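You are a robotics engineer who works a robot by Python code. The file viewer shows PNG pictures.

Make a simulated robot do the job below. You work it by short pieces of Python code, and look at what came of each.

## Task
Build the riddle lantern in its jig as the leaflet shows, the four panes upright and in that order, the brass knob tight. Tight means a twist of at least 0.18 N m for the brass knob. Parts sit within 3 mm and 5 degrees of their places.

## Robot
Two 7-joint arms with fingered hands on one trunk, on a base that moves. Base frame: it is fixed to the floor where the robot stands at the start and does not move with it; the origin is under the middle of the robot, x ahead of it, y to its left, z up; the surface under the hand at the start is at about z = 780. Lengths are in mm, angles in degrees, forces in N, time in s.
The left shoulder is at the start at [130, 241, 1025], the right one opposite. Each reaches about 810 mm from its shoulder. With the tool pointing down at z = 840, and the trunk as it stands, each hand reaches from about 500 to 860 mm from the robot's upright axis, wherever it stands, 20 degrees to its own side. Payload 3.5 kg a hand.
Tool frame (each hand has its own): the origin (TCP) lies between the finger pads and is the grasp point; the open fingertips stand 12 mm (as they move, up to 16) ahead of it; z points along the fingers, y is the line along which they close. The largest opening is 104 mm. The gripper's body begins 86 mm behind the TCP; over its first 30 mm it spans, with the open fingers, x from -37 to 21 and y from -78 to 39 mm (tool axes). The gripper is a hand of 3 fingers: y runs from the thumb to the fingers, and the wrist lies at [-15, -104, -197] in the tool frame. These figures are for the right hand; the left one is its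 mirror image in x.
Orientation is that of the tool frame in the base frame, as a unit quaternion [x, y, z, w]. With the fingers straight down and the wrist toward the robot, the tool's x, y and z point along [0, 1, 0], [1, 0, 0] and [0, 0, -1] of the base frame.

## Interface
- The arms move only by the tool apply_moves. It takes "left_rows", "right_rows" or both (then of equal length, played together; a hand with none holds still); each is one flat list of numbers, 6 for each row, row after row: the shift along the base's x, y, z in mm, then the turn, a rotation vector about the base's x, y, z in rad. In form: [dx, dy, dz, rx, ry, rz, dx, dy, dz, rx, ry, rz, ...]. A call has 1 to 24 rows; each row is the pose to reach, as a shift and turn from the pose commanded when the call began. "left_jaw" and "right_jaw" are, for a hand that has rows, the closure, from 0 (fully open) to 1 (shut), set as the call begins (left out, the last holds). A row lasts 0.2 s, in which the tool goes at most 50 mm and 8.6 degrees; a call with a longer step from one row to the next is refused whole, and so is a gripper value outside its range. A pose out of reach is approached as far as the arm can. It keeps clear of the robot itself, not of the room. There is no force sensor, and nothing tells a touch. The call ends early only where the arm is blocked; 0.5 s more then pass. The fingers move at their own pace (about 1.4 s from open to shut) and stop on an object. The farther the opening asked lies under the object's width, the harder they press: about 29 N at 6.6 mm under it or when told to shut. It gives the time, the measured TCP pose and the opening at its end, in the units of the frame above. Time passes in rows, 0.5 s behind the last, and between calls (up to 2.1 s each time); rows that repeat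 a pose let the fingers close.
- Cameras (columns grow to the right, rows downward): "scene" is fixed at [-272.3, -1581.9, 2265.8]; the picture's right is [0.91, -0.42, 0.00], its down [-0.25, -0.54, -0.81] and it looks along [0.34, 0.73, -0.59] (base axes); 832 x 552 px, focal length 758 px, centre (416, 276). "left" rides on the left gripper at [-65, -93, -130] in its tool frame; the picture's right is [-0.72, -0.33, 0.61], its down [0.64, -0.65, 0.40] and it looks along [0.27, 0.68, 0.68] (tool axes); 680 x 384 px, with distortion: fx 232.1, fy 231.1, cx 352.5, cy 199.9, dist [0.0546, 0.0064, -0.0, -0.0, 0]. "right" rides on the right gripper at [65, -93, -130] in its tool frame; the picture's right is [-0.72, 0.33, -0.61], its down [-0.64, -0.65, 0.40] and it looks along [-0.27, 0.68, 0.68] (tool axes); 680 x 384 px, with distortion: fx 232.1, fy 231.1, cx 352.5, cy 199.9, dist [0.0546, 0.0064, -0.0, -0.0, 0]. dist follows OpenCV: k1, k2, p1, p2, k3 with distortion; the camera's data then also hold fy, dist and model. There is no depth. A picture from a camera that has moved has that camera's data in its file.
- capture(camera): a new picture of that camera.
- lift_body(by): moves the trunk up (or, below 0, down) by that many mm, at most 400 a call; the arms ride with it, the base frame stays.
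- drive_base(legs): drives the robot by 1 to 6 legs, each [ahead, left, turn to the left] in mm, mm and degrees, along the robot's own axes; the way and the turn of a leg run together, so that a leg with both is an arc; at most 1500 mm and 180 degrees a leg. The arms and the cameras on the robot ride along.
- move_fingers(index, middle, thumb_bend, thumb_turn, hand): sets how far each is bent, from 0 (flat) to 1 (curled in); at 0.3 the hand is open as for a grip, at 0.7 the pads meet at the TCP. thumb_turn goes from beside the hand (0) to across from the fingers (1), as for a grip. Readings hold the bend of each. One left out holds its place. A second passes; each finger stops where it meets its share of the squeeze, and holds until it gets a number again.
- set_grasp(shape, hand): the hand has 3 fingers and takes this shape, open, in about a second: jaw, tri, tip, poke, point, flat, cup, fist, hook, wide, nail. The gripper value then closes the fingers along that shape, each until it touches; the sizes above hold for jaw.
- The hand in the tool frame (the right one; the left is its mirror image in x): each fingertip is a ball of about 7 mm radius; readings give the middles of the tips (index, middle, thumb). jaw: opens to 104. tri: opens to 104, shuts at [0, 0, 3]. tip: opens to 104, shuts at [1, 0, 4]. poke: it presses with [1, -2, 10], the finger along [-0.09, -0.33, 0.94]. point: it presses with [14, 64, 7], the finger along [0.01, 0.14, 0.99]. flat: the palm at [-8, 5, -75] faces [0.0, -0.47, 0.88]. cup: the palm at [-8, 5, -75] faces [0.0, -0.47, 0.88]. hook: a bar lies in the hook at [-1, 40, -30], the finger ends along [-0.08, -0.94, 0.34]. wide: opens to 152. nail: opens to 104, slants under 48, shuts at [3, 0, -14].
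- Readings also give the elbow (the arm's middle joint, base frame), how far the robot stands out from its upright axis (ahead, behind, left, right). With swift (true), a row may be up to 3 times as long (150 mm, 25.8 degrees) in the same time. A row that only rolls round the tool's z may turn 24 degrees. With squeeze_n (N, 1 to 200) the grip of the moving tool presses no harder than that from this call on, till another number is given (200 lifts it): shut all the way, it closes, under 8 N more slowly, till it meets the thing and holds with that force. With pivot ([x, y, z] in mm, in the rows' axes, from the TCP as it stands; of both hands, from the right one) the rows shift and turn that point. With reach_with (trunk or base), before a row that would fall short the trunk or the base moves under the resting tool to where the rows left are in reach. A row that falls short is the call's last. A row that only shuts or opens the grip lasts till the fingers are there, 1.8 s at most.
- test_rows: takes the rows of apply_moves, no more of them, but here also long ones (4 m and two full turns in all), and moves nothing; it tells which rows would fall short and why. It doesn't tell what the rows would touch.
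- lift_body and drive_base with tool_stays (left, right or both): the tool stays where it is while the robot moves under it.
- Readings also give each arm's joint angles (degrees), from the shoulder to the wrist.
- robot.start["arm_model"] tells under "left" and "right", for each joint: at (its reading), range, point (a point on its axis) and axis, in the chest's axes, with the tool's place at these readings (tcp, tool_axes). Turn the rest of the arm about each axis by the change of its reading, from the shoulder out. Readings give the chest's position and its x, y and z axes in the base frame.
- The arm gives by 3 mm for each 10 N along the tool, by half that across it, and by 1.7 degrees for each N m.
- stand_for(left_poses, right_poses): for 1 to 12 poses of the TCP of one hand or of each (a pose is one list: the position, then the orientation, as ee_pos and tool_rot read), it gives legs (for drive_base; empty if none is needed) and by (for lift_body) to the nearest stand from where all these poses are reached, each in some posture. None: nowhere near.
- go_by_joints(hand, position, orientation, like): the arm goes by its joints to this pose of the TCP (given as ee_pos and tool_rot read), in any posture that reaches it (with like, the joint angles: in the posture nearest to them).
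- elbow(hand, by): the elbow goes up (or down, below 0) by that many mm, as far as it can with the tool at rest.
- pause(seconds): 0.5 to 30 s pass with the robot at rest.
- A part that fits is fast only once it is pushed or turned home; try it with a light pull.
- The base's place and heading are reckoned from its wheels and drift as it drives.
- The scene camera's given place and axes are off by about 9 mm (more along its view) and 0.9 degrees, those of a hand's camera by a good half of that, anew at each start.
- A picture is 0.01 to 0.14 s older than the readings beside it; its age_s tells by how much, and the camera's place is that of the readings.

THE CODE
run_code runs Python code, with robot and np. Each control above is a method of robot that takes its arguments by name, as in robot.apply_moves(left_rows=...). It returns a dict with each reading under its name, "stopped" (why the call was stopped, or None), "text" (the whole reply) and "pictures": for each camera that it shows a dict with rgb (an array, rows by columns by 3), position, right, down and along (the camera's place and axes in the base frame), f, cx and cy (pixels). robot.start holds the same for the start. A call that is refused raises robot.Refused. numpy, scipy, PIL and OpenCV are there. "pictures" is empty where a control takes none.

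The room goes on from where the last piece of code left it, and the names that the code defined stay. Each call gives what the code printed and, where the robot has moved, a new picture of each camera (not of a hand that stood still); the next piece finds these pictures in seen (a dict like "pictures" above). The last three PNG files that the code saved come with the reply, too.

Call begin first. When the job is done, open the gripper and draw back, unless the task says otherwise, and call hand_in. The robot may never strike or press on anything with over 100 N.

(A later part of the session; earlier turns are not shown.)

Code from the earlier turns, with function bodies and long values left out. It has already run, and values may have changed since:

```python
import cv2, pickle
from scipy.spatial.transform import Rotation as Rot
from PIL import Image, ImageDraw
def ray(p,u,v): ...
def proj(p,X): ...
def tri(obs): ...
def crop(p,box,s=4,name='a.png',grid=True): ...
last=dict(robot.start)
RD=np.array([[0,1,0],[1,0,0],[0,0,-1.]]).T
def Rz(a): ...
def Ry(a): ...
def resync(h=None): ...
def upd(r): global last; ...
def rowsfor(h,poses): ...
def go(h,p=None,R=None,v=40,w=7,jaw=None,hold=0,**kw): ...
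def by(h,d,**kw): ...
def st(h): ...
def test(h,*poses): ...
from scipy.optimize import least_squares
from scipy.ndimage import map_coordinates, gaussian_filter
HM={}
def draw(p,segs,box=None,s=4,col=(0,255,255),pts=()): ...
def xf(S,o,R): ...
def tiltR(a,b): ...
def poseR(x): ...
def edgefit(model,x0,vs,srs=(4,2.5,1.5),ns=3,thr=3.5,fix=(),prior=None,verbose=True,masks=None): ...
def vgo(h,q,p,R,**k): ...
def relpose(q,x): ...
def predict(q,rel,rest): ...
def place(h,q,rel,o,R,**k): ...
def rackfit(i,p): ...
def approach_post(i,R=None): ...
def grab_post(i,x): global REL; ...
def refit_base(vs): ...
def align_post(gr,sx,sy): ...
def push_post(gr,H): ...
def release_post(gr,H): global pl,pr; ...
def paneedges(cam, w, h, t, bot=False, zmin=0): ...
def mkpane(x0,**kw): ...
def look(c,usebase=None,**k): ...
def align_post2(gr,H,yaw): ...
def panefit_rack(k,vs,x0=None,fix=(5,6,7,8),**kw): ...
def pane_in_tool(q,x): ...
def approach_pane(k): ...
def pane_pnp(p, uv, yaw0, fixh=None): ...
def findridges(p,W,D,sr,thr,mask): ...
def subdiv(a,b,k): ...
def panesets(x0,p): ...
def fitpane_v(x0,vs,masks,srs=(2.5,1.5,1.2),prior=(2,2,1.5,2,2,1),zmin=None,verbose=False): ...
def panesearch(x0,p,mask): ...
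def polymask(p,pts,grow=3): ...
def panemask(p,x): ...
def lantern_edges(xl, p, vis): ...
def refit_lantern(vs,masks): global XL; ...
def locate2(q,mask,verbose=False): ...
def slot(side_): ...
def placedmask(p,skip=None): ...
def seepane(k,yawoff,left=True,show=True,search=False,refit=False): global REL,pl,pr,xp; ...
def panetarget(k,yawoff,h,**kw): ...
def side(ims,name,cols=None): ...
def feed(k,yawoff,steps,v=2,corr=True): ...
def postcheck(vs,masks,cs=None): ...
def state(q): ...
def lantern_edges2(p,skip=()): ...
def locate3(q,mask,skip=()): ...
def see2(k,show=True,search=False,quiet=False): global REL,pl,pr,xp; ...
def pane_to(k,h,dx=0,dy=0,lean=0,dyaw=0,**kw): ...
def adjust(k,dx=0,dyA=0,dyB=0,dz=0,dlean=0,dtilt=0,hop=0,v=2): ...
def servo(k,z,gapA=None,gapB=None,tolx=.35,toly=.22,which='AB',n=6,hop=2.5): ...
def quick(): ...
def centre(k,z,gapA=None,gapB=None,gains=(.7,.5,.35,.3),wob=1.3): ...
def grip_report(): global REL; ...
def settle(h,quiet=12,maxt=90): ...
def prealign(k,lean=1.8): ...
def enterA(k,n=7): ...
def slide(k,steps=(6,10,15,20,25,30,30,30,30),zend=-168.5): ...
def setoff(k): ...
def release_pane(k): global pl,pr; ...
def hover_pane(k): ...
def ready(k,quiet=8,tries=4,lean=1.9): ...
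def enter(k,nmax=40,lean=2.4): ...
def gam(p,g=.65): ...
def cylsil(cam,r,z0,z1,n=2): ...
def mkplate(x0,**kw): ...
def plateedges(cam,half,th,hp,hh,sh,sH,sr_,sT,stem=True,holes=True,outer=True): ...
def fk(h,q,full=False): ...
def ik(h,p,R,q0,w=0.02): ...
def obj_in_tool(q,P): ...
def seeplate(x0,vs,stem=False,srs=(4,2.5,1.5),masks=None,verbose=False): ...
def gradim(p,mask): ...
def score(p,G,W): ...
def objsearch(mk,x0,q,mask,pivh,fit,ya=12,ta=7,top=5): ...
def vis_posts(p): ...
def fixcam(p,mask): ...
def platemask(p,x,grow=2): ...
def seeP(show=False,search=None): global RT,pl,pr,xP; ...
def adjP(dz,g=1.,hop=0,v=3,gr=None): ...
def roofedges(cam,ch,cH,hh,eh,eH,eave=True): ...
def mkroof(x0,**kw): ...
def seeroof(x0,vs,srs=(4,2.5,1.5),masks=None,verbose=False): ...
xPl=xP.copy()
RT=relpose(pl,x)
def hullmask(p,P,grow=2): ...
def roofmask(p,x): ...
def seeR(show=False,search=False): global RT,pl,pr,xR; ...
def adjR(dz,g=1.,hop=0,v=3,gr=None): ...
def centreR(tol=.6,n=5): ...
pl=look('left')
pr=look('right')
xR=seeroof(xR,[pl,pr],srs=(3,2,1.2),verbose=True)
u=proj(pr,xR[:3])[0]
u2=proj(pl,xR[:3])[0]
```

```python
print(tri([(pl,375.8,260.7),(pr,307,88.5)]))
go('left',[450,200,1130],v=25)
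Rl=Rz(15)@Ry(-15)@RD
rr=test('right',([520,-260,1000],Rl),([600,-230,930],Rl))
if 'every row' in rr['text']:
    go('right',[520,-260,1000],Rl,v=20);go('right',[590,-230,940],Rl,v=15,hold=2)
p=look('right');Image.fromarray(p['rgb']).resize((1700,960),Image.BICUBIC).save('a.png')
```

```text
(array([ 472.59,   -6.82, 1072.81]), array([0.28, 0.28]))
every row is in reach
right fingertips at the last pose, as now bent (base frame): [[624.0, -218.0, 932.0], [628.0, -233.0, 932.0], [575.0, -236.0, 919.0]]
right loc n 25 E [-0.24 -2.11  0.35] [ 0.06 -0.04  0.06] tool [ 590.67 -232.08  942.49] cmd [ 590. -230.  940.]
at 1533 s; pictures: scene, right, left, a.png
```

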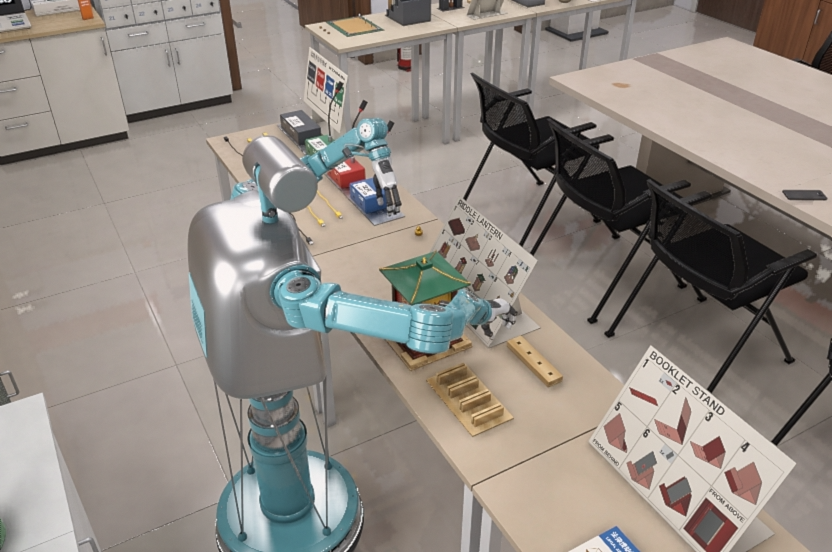

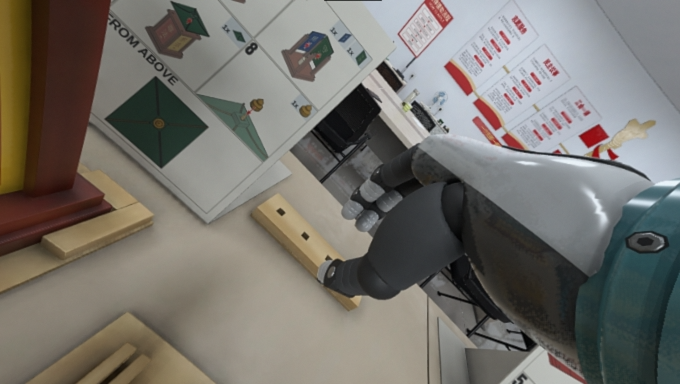

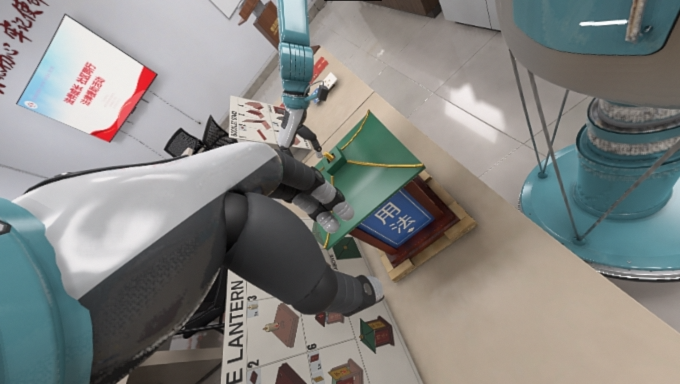

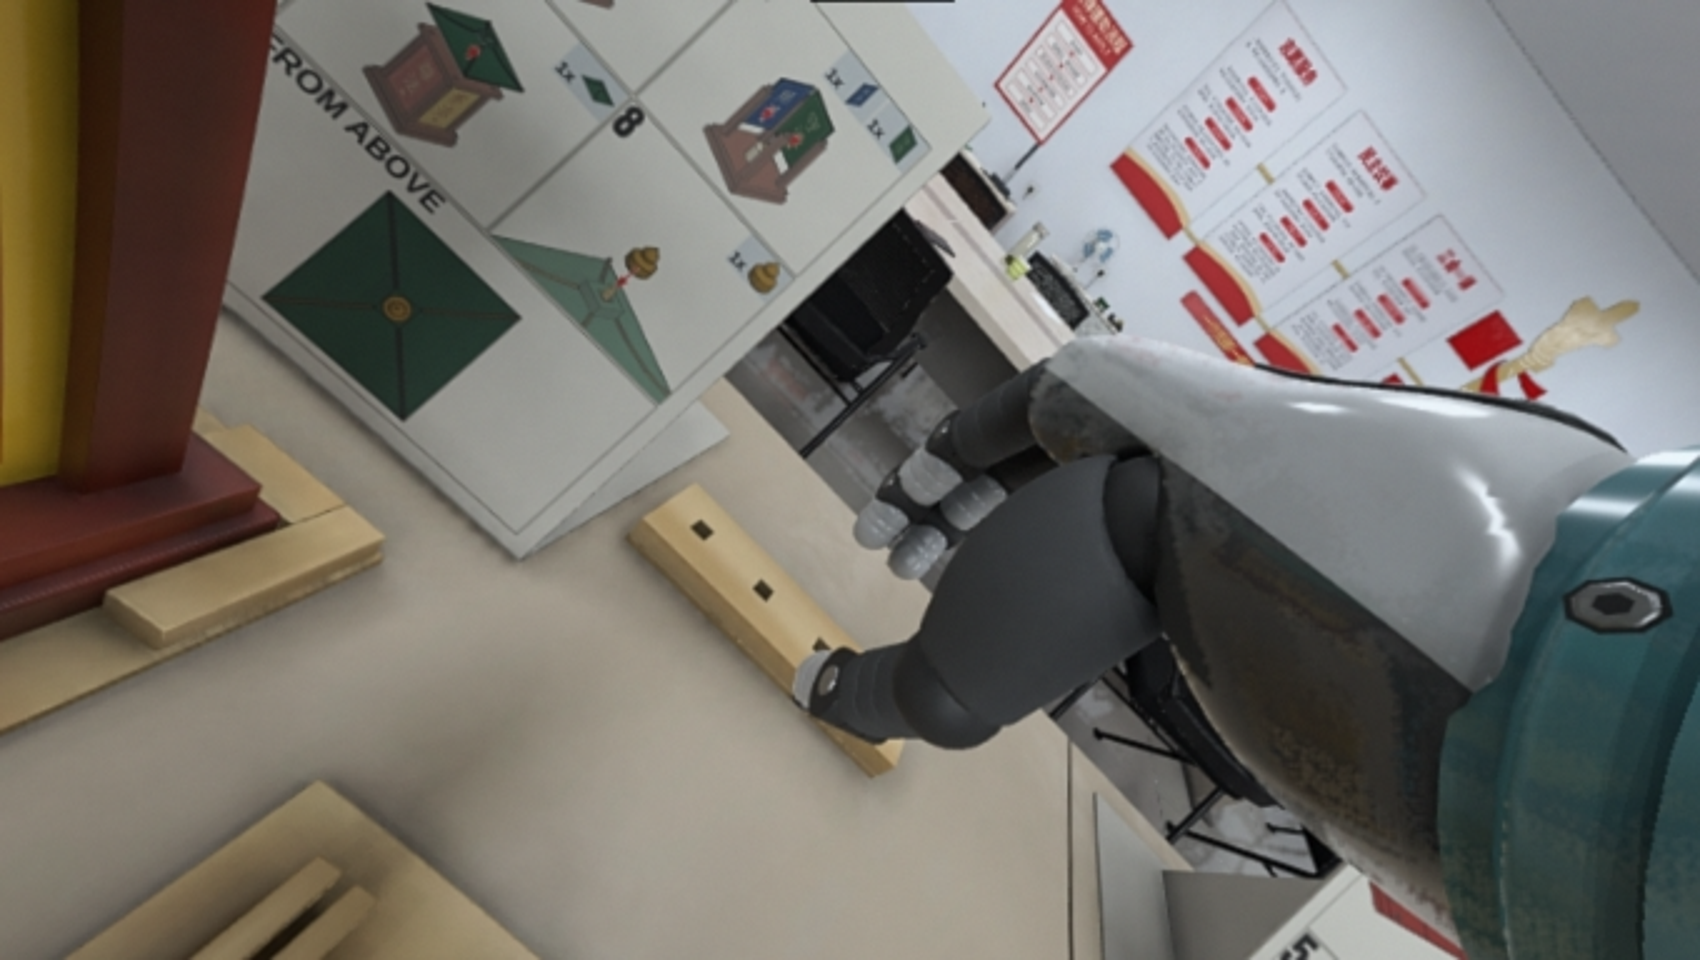

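```python
go('right',[480,-300,1000],Rl,v=25);go('right',[450,-330,1120],Rz(30)@RD,v=25,hold=1);st('right')
KN=np.array([703.9,523.3,781])
for yaw in (30,15,0,-20):
    R=Rz(yaw)@RD
    print(yaw);test('left',([520,420,1100],Rz(-30)@RD),([640,500,950],R),(np.r_[KN[:2],860],R),(np.r_[KN[:2],793],R))
    def pq(P,R): return list(map(float,np.r_[P,Rot.from_matrix(R).as_quat()]))
    print(robot.stand_for(left_poses=[pq(np.r_[KN[:2],793],R),pq(np.r_[KN[:2],900],R)])['text'][:300])
```

```text
right pos [ 448.3 -330.1 1119.3] err [-1.7 -0.1 -0.7] roterr [-0.2   0.11  0.25] gap 36.3 j [132.3, 80.0, -109.2, 116.0, 98.3, -65.0, 6.7] t 1535.9
30
left hand would fall short: row 3, 4 (row 3: the arm is stretched; short by 41.0 mm and 0.0 degrees; the last pose is in reach with the trunk moved by -200.0 mm; with reach_with the robot looks for a place from which the rows are in reach)
left fingertips at the last pose, as now bent (base frame): [[734.0, 535.0, 789.0], [726.0, 550.0, 789.0], [674.0, 507.0, 790.0]]
legs: [[75.0, 75.0, 0.0]]
by: -200.0
15
left hand would fall short: row 3, 4 (row 3: the arm is stretched; short by 48.0 mm and 0.0 degrees; the last pose is in reach with the trunk moved by -200.0 mm; with reach_with the robot looks for a place from which the rows are in reach)
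left fingertips at the last pose, as now bent (base frame): [[736.0, 526.0, 789.0], [732.0, 543.0, 789.0], [670.0, 515.0, 790.0]]
legs: [[75.0, 75.0, 0.0]]
by: -200.0
0
left hand would fall short: row 3, 4 (row 3: the arm is stretched; short by 67.0 mm and 0.0 degrees; the last pose is in reach with the trunk moved by -250.0 mm; with reach_with the robot looks for a place from which the rows are in reach)
left fingertips at the last pose, as now bent (base frame): [[735.0, 518.0, 789.0], [736.0, 535.0, 789.0], [669.0, 524.0, 790.0]]
legs: [[75.0, 75.0, 0.0]]
by: -200.0
-20
left hand would fall short: row 3, 4 (row 3: the arm is stretched; short by 107.0 mm and 0.0 degrees; the last pose is in reach with the trunk moved by -200.0 mm; with reach_with the robot looks for a place from which the rows are in reach)
left fingertips at the last pose, as now bent (base frame): [[731.0, 507.0, 789.0], [738.0, 523.0, 789.0], [671.0, 535.0, 790.0]]
legs: [[75.0, 75.0, 0.0], [0.0, 0.0, -15.0]]
by: -200.0
at 1536 s; pictures: scene, right
```

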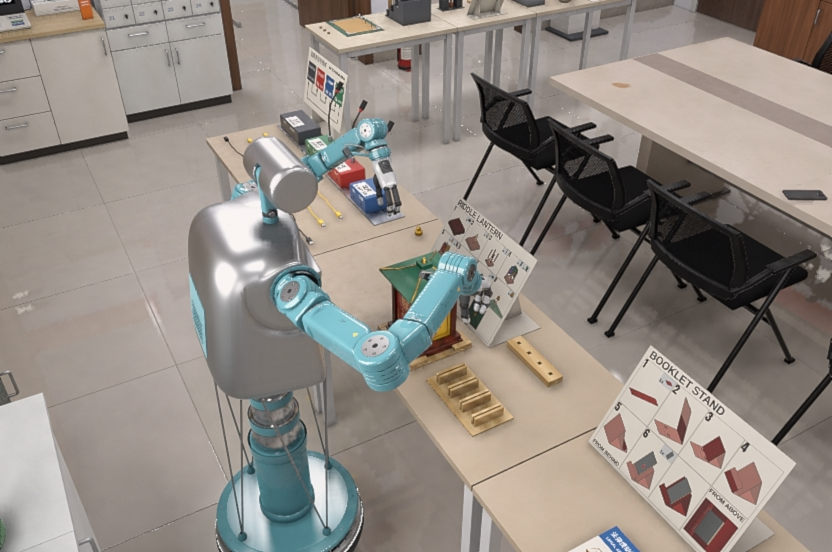

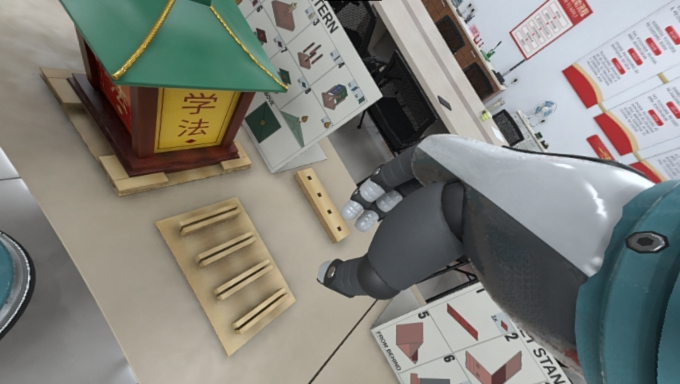

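```python
Rk=Rz(25)@RD
rr=test('left',([500,330,1150],Rz(-40)@RD),([560,450,1150],Rz(0)@RD))
if 'every row' in rr['text']:
    go('left',[500,330,1150],Rz(-40)@RD,v=25);go('left',[560,450,1150],Rz(0)@RD,v=25,hold=1);st('left')
    r=upd(robot.lift_body(by=-200));resync();print(r['stopped'],last['chest position'],last['stands out']);st('left');st('right')
    test('left',([660,500,900],Rk),(np.r_[KN[:2],860],Rk),(np.r_[KN[:2],790],Rk))
```

```text
every row is in reach
left fingertips at the last pose, as now bent (base frame): [[591.0, 445.0, 1146.0], [592.0, 462.0, 1146.0], [525.0, 450.0, 1147.0]]
left pos [ 558.1  450.9 1151. ] err [-1.9  0.9  1. ] roterr [ 0.24 -0.08  0.24] gap 51.5 j [79.3, 61.2, -37.9, 84.3, 66.5, -88.9, 12.0] t 1539.6
None [115.4, -0.6, 1019.9] [626.0, 240.0, 585.0, 609.0]
left pos [559.  451.2 950.4] err [0. 0. 0.] roterr [0. 0. 0.] gap 51.5 j [72.0, 67.1, -14.1, 101.2, 68.7, -97.1, 15.9] t 1542.8
right pos [ 450.8 -332.   920.7] err [0. 0. 0.] roterr [0. 0. 0.] gap 36.3 j [90.1, 92.8, -48.7, 129.8, 99.3, -70.2, 9.9] t 1542.8
every row is in reach
left fingertips at the last pose, as now bent (base frame): [[736.0, 531.0, 786.0], [729.0, 546.0, 786.0], [673.0, 508.0, 787.0]]
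at 1543 s; pictures: scene, right, left
```

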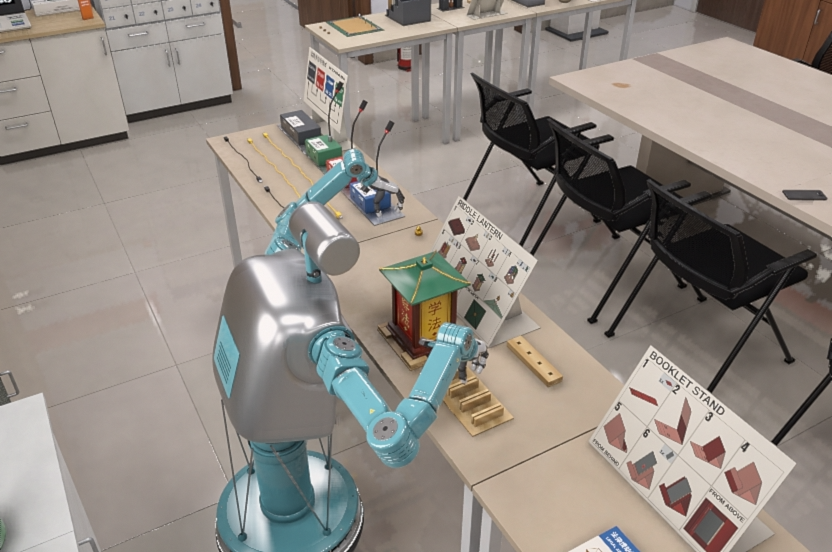

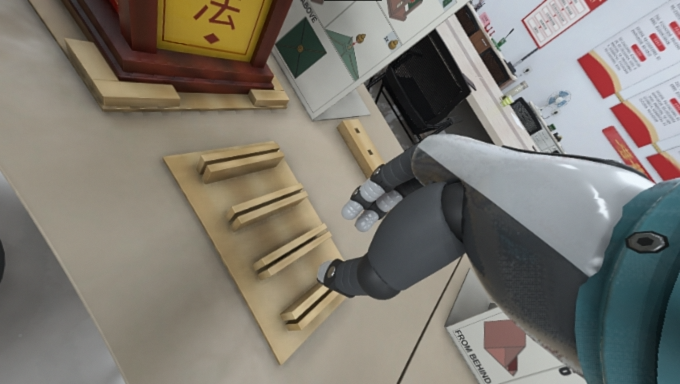

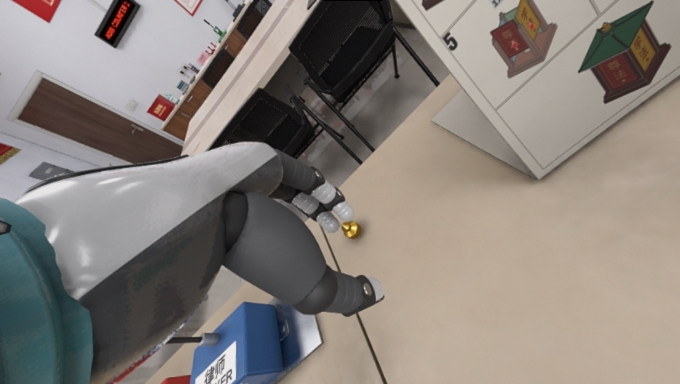

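```python
VK=[]
for P,R in (([660,520,870],Rz(10)@RD),([690,555,840],Rz(0)@Ry(-25)@RD),([715,560,850],Rz(25)@Ry(-10)@RD),([704,523,850],Rk)):
    r=robot.test_rows(left_rows=rowsfor('left',[(np.array(P,float),R)]));print(r['text'][:60].replace('\n',' '))
    if 'every row is in reach' in r['text']:
        go('left',P,R,v=15,hold=2);VK.append(look('left'))
ims=[]
for p in VK:
    u=proj(p,KN+[0,0,15])[0];ims.append(crop(p,(int(u[0])-35,int(u[1])-35,int(u[0])+35,int(u[1])+35),10))
side(ims,'a.png',cols=2)
```

```text
every row is in reach left fingertips at the last pose, as n
left loc n 0 E [0. 0. 0.] [0. 0. 0.] tool [661.62 519.19 872.33] cmd [660. 520. 870.]
every row is in reach left fingertips at the last pose, as n
left loc n 0 E [0. 0. 0.] [0. 0. 0.] tool [690.58 554.72 840.55] cmd [690. 555. 840.]
every row is in reach left fingertips at the last pose, as n
left loc n 0 E [0. 0. 0.] [0. 0. 0.] tool [714.51 560.66 850.14] cmd [715. 560. 850.]
every row is in reach left fingertips at the last pose, as n
left loc n 0 E [0. 0. 0.] [0. 0. 0.] tool [703.88 523.52 849.54] cmd [704. 523. 850.]
at 1549 s; pictures: scene, left, a.png
```

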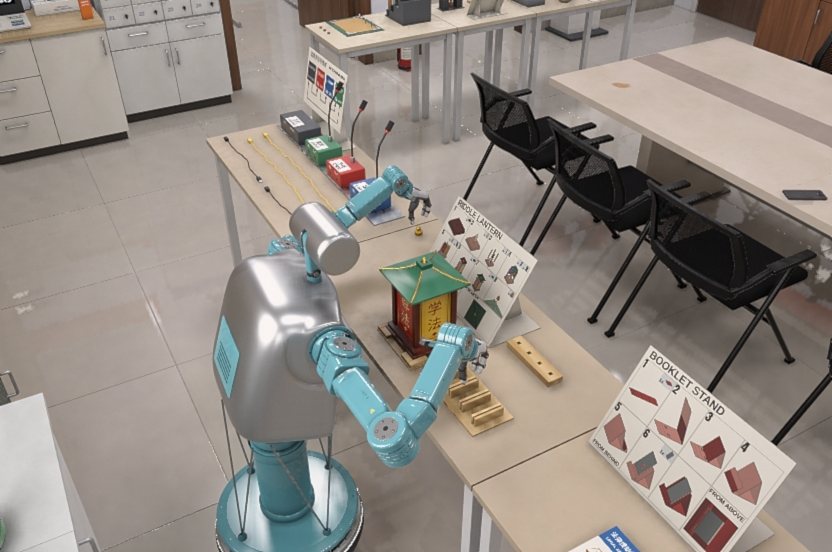

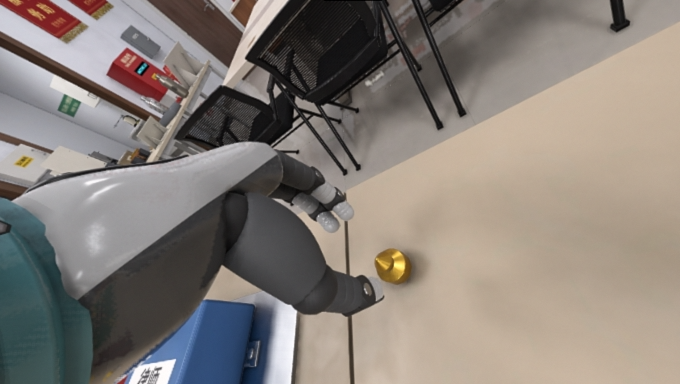

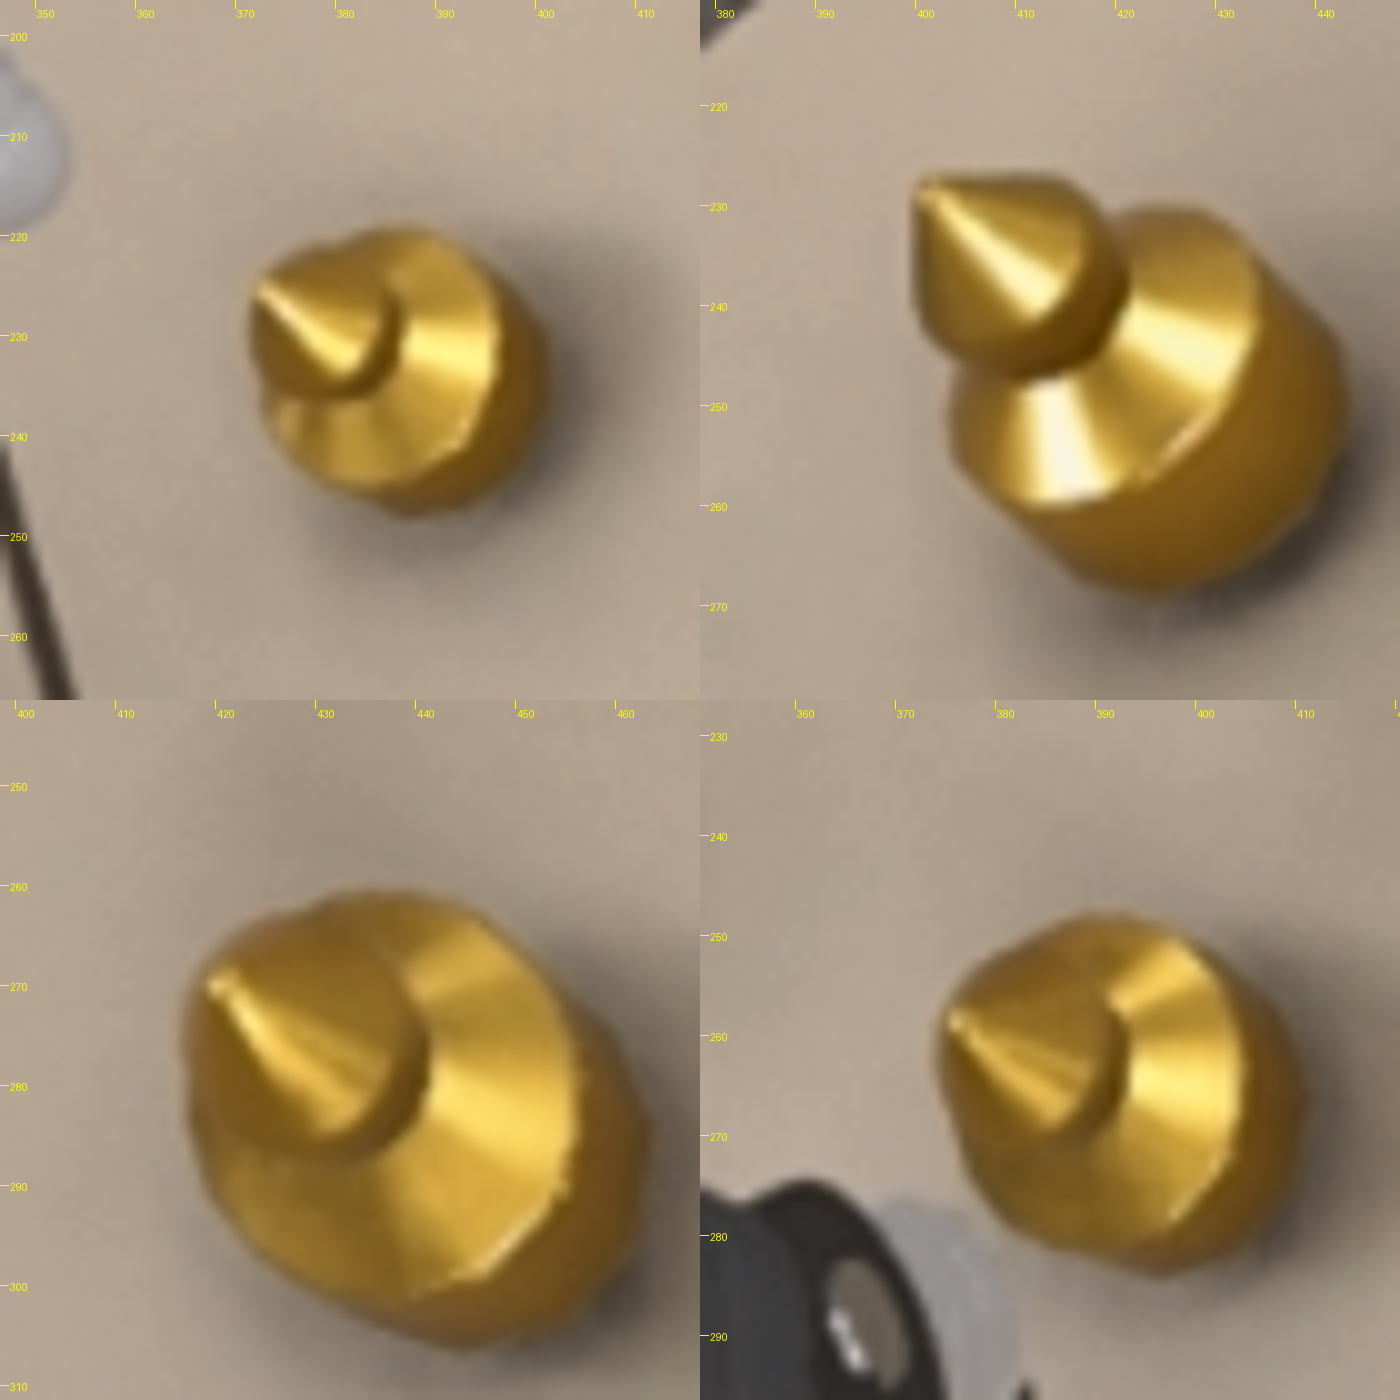

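```python
ap=tri([(VK[0],372.5,225),(VK[1],401,228),(VK[2],419.7,269.7),(VK[3],375.7,258.4)]);print(ap)
def arc(r,z,a0,a1,n):
    a=np.linspace(a0,a1,n+1);q=np.c_[r*np.cos(a),r*np.sin(a),np.full(n+1,z)];return [(q[i],q[i+1]) for i in range(n)]
def knobedges(cam,r1,h1,r2,h2,h3,bottom=True):
    cam=np.array(cam,float);az=np.arctan2(cam[1],cam[0]);D=np.linalg.norm(cam[:2]);el=np.degrees(np.arctan2(cam[2]-12,D));S=[];d=np.radians
    if bottom: S+=arc(r1,0,az-d(78),az+d(78),8)
    S+=cylsil(cam,r1,1.5,h1-1.5,1)
    w=125 if el>35 else 80
    S+=arc(r1,h1,az-d(w),az+d(w),12 if el>35 else 8)
    if el>25: S+=arc(r2,h2-2.5,az-d(70),az+d(70),4)
    if el<47:
        t=np.arccos(-np.clip(np.tan(d(el))*8.3/10,-.95,.95))
        for s in(1,-1):
            q=np.r_[r2*np.cos(az+s*t),r2*np.sin(az+s*t),h2];a=np.array([0,0,h3]);S.append((q+(a-q)*.1,q+(a-q)*.8))
    return S
def mkknob(x0,**kw):
    o0=np.array(x0[:3]);R0_=poseR(x0)
    def m(x,p): return xf(knobedges(R0_.T@(p['position']-o0),*x[6:11],**kw),np.array(x[:3]),poseR(x))
    return m
x0=np.r_[ap[0][:2],781,0,0,0,14,13,8.5,25,ap[0][2]-781+1]
xK=edgefit(mkknob(x0),x0,VK,fix=(3,4,5),srs=(3,2,1.2),thr=2.5)
side([draw(p,mkknob(xK)(xK,p),s=10) for p in VK],'a.png',cols=2)
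```

```text
(array([701.66, 521.16, 819.06]), array([1.16, 0.97, 1.25, 0.59]))
fit [701.65 520.7  778.86   0.     0.     0.    14.62  17.84   4.73  22.98  38.08] n [57, 68, 43, 52] med 0.24 sd [0.08 0.05 0.15 0.04 0.14 0.17 0.24 0.87]
at 1549 s; pictures: a.png
```

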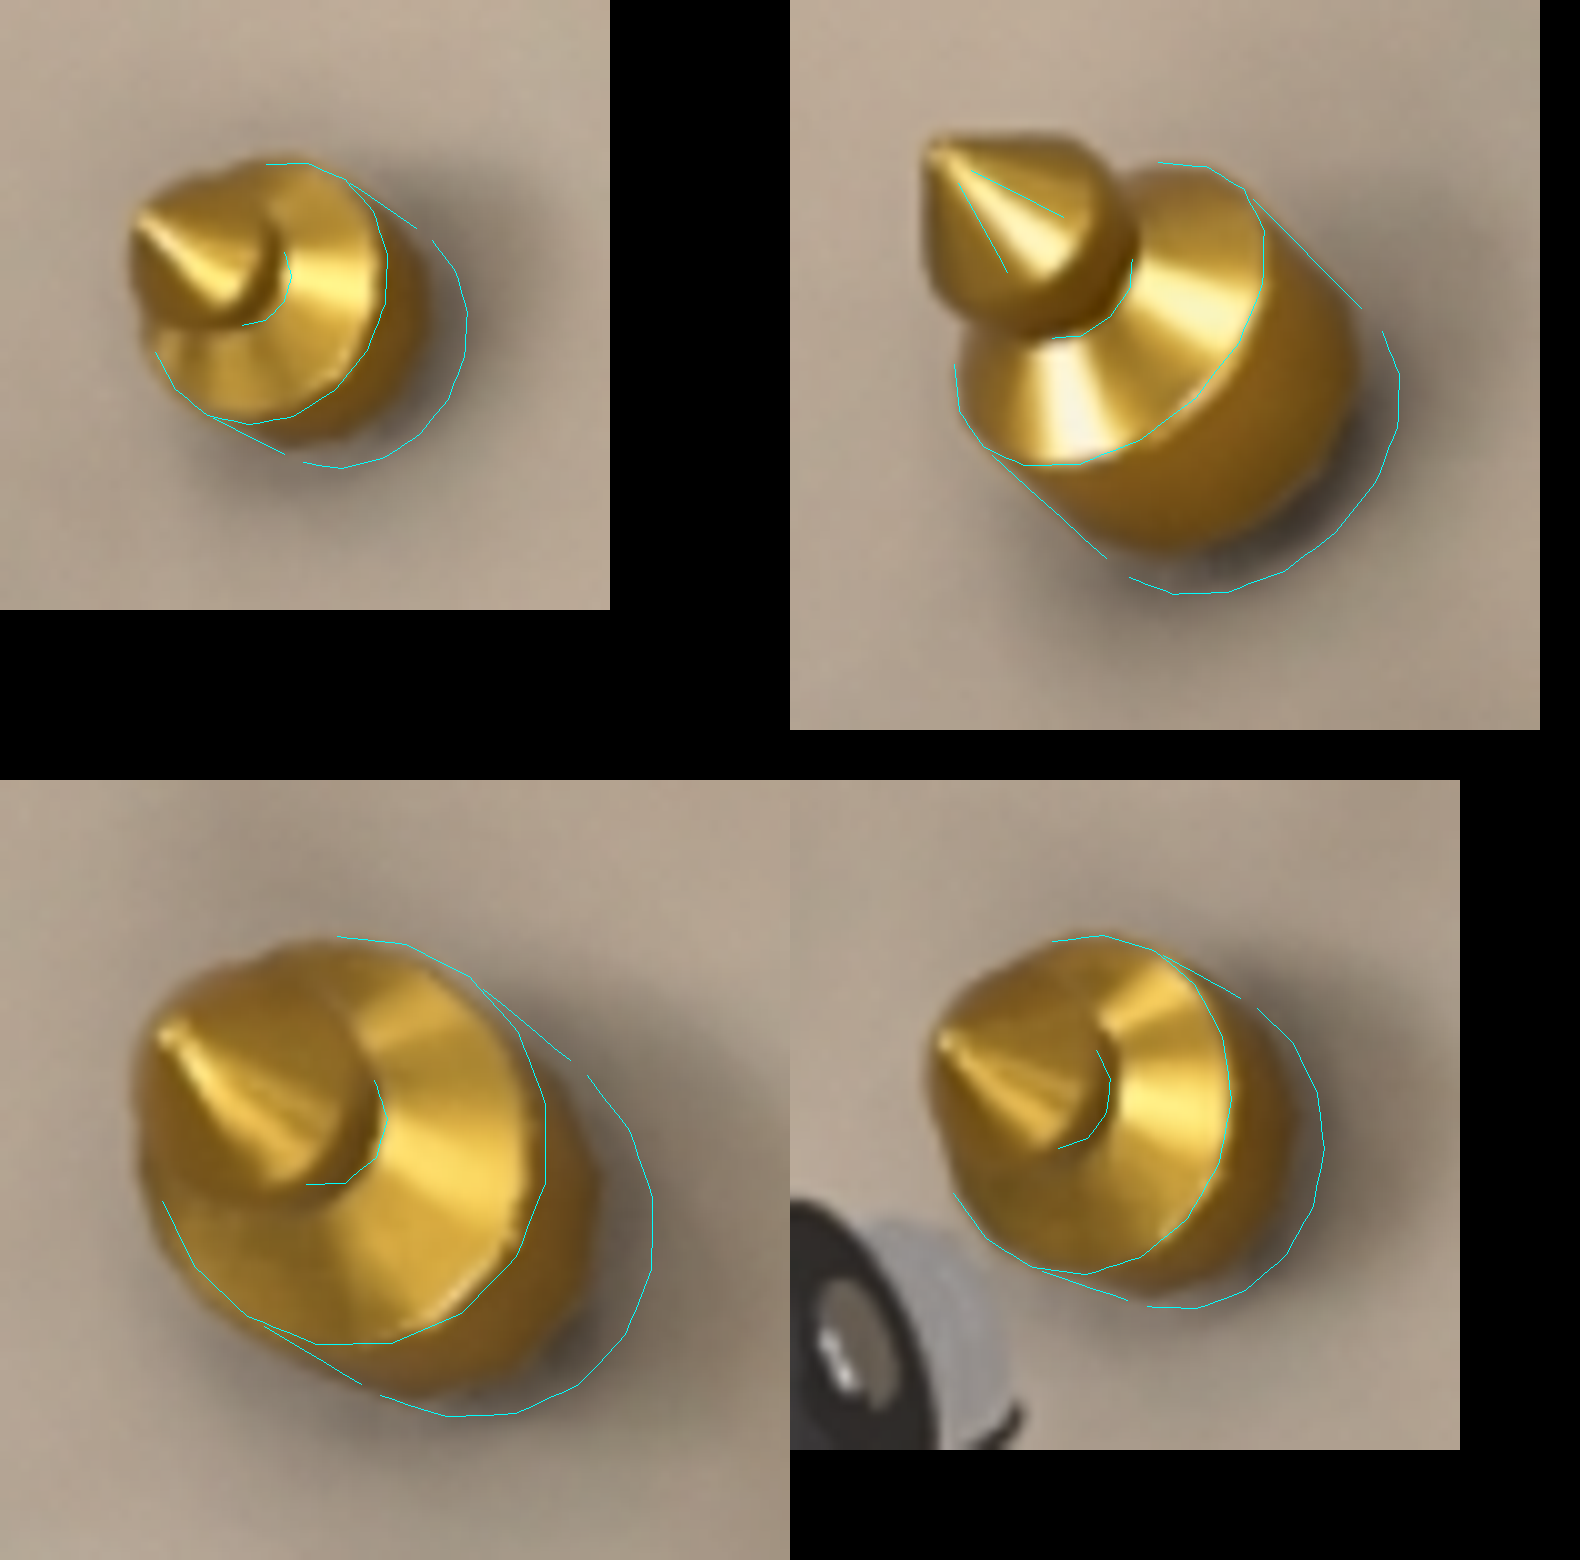

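```python
def brass(p):
    im=gaussian_filter(p['rgb'].astype(float),(.4,.4,0));return (im[...,0]-im[...,2])/(im[...,0]+im[...,2]+25)
def outline(p,c,rad=32,lev=.36,mask=None,step=3):
    u=proj(p,c)[0];x0_,y0_=int(u[0])-rad,int(u[1])-rad;B=brass(p)
    yy,xx=np.mgrid[0:2*rad:.25,0:2*rad:.25];b=map_coordinates(B,[yy+y0_,xx+x0_],order=1,mode='nearest')
    m=(b>lev).astype(np.uint8);m=cv2.morphologyEx(m,cv2.MORPH_CLOSE,np.ones((9,9),np.uint8))
    cs,_=cv2.findContours(m,cv2.RETR_EXTERNAL,cv2.CHAIN_APPROX_NONE);c_=max(cs,key=cv2.contourArea)[::step,0]*.25+[x0_,y0_]
    if mask is not None: c_=c_[~mask[np.clip(c_[:,1],0,383).astype(int),np.clip(c_[:,0],0,679).astype(int)]]
    return c_
def sdf2(P,poly):
    a=poly;b=np.roll(poly,-1,0);e=b-a;w=P[:,None]-a[None];t=np.clip((w*e).sum(2)/(e*e).sum(1),0,1);d=np.linalg.norm(w-t[...,None]*e,axis=2)[:,:-1].min(1)
    cr=((a[:,1]>P[:,None,1])!=(b[:,1]>P[:,None,1]))&(P[:,None,0]<a[:,0]+e[:,0]*(P[:,None,1]-a[:,1])/np.where(e[:,1]==0,1e-9,e[:,1]))
    return np.where(cr.sum(1)%2==1,-d,d)
def profile(k): r1,za,zb,r2,zd,ze,zf=k;return np.array([[0,0],[10,0],[r1,za],[r1,zb],[5,zb+(r1-5)*.75],[r2,zd],[r2,ze],[.7,zf],[0,zf]])
def rays(p,U):
    r_=[ray(p,*u) for u in U];return r_[0][0],np.array([q[1] for q in r_])
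def silres(o,D,pos,R,k):
    o2=R.T@(o-pos);D2=D@R;t0=((np.array([0,0,18.])-o2)*D2).sum(1);T=t0[:,None]+np.arange(-24,24.1,.4)[None]
    P=o2+D2[:,None]*T[...,None];P2=np.stack([np.hypot(P[...,0],P[...,1]),P[...,2]],-1)
    return sdf2(P2.reshape(-1,2),profile(k)).reshape(len(D),-1).min(1)
OU=[outline(p,np.r_[701.7,521,798],step=6) for p in VK];RY_=[rays(p,u) for p,u in zip(VK,OU)]
def f(y):
    r=[silres(o+y[10+3*i:13+3*i],D,y[:3],np.eye(3),y[3:10]) for i,(o,D) in enumerate(RY_)]
    return np.r_[np.concatenate(r)/.3,y[10:]/.25,(y[2]-781)/.2]
y0=np.r_[701.7,521,781,14.3,4,16,8.5,26,29,39,np.zeros(12)]
r=least_squares(f,y0,loss='soft_l1',diff_step=None,x_scale=1);y=r.x;print(y,np.median(np.abs(r.fun))*.3)
KP=y[3:10]
def knobrings(pos,R,k):
    S=[]
    for r_,z in profile(k)[1:-1]: S+=arc(r_,z,0,2*np.pi,20)
    return xf(S,np.array(pos),R)
side([draw(p,knobrings(y[:3]-y[10+3*i:13+3*i],np.eye(3),KP),s=10,pts=[o+d*100 for d in D[::2]]) for i,(p,(o,D)) in enumerate(zip(VK,RY_))],'a.png',cols=2)
```

```text
[701.43 520.94 780.98  13.44   3.79  15.91   7.44  25.36  27.38  37.04  -1.08  -0.39  -0.07   0.41   0.4    0.26   0.37  -0.56  -0.96  -0.25   0.54   0.23] 0.17811178332452104
at 1549 s; pictures: a.png
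```

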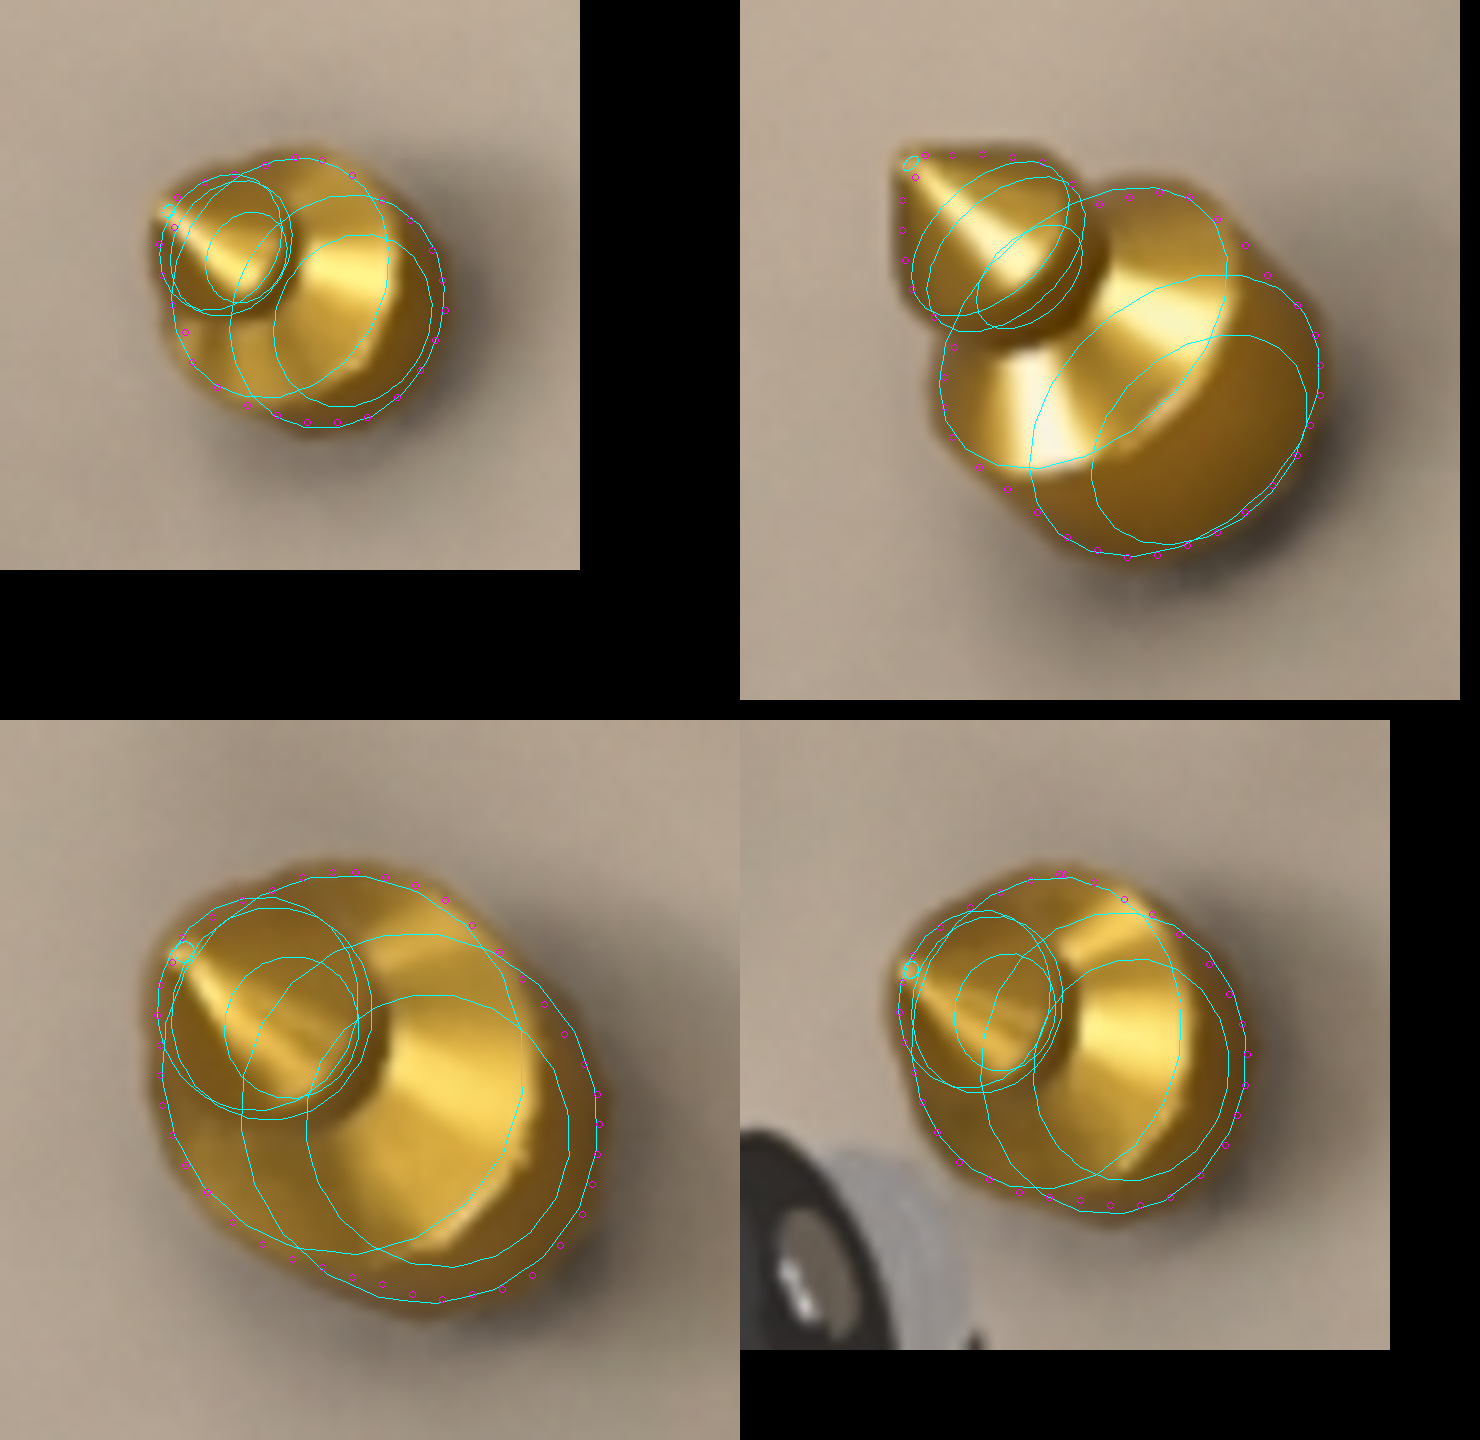

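```python
LEV=.27
OU=[outline(p,np.r_[701.7,521,798],step=6,lev=LEV) for p in VK];RY_=[rays(p,u) for p,u in zip(VK,OU)]
r=least_squares(f,y,loss='soft_l1');y=r.x;print(y,np.median(np.abs(r.fun))*.3);KP=y[3:10].copy();KN=y[:3].copy()
def knobfit(vs,pos,R=np.eye(3),masks=None,free=(0,1),prior=2.,lev=None):
    O=[]
    for i,p in enumerate(vs):
        U=outline(p,pos+R@[0,0,17],lev=lev or LEV,mask=None if masks is None else masks[i],step=5)
        if len(U): O.append(rays(p,U))
    def g(z):
        d=np.zeros(5);d[list(free)]=z;Rr=tiltR(d[3],d[4])@R;pp=pos+R@[0,0,10]+d[:3]-Rr@[0,0,10]
        return pp,Rr
    def f(z):
        pp,Rr=g(z);return np.r_[np.concatenate([silres(o,D,pp,Rr,KP) for o,D in O])/.3,z/prior]
    r=least_squares(f,np.zeros(len(free)),loss='cauchy');knobfit.q=(int((np.abs(r.fun)<1.5).sum()),len(r.fun));return g(r.x)
upd(robot.set_grasp(shape='tri',hand='left'));go('left',jaw=0.52,hold=2);print(last['left_fingertips'],last['left_finger_gap'])
for z in (825,803,796,796):
    q=look('left',verbose=False);kp,_=knobfit([q],KN,masks=[HM['left']]);e=obj_in_tool(q,kp+[0,0,11]);print(kp,e,knobfit.q)
    if z==796 and np.abs(e-[.4,0,4]).max()<.9: break
    vgo('left',q,np.r_[kp[:2],z]-Rk@np.array([0.4,0,0]),Rk,v=7,hold=1)
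q=look('left',verbose=False);kp,_=knobfit([q],KN,masks=[HM['left']]);e=obj_in_tool(q,kp+[0,0,11]);print(kp,e,knobfit.q);st('left')
draw(q,knobrings(kp,np.eye(3),KP),box=(300,185,410,320),s=7,pts=[q['T'][0]+q['T'][1]@np.array(f_) for f_ in last['left_fingertips']]).save('a.png')
```

```text
[701.54 520.91 780.96  14.14   3.89  15.99   7.98  25.47  27.76  38.08  -0.81  -0.27  -0.31   0.43   0.35   0.54   0.26  -0.84  -0.33  -0.21   0.58   0.32] 0.1476164854668881
[[-9.0, 31.8, 3.5], [9.5, 32.3, 4.4], [0.1, -32.1, 2.7]] 48.5
[701.62 520.08 780.96] [-2.4  -3.87 57.59] (77, 83)
[701.76 521.26 780.96] [ 1.85  2.09 34.49] (80, 89)
[701.32 521.01 780.96] [ 1.43 -2.01 10.26] (91, 99)
[701.61 521.05 780.96] [ 0.44 -0.37  2.65] (80, 92)
[701.34 521.26 780.96] [0.11 0.9  4.52] (90, 100)
left pos [701.5 519.9 795. ] err [ 1.02 -1.17 -2.15] roterr [ 0.14 -0.11 -0.21] gap 48.4 j [75.9, 44.4, -24.1, 60.9, 34.8, -75.3, 19.0] t 1555.3
at 1555 s; pictures: scene, left, a.png
```

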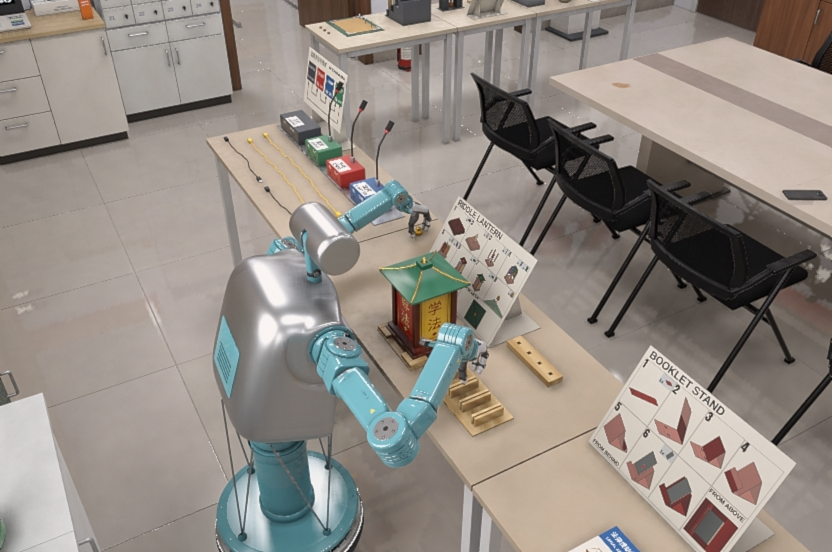

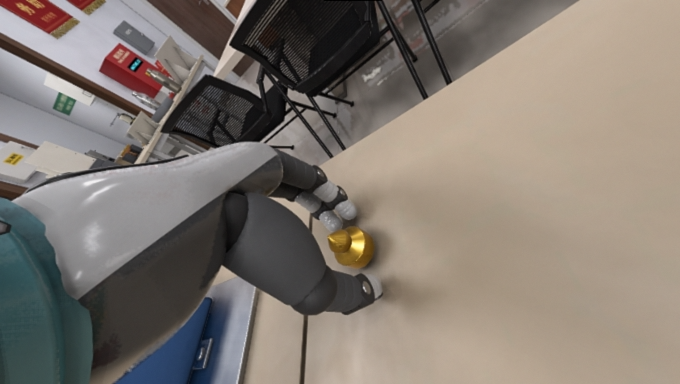

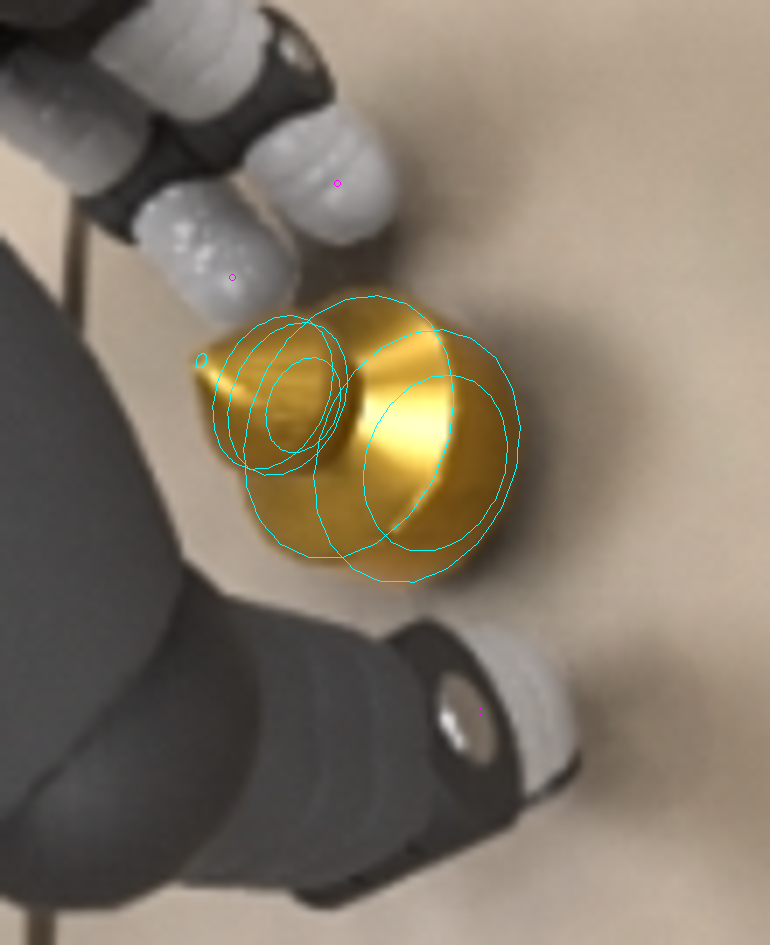

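```python
by('left',(0,0,-1.2),v=1.5,hold=1)
go('left',jaw=1.0,squeeze_n=15,hold=4);st('left');print(last['left_fingertips'])
def knob_in_hand(q,rel=None,free=(0,1,2,3,4)):
    tp,tR=q['T'];rel=rel or (np.array([0.3,0,14.5]),np.diag([1.,-1,-1]))
    pos,R=knobfit([q],tp+tR@rel[0],tR@rel[1],masks=[HMK],free=free,prior=1.5);return tR.T@(pos-tp),tR.T@R
q=look('left',verbose=False)
HMK=np.zeros((384,680),bool)
crop(q,(300,195,400,300),9,name='b.png')
by('left',(0,0,5),v=3);by('left',(0,0,12),v=6,hold=1);st('left');print(last['left_fingertips'])
q=look('left',verbose=False);crop(q,(300,195,400,300),9,name='a.png')
```

```text
left pos [701.1 521.  794.9] err [ 0.62 -0.07 -1.05] roterr [ 0.14 -0.11 -0.21] gap 21.4 j [75.8, 44.4, -24.1, 60.9, 34.8, -75.1, 19.0] t 1558.4
[[-8.4, 15.2, 4.0], [8.9, 16.3, 3.9], [0.2, -20.4, 3.2]]
left pos [700.8 519.9 814.3] err [ 0.32 -1.17  1.35] roterr [ 0.14 -0.11 -0.21] gap 21.4 j [77.8, 44.6, -24.0, 61.4, 34.8, -77.5, 18.7] t 1559.9
[[-8.4, 15.2, 4.0], [8.9, 16.3, 3.9], [0.2, -20.4, 3.2]]
at 1560 s; pictures: scene, left, b.png, a.png
```

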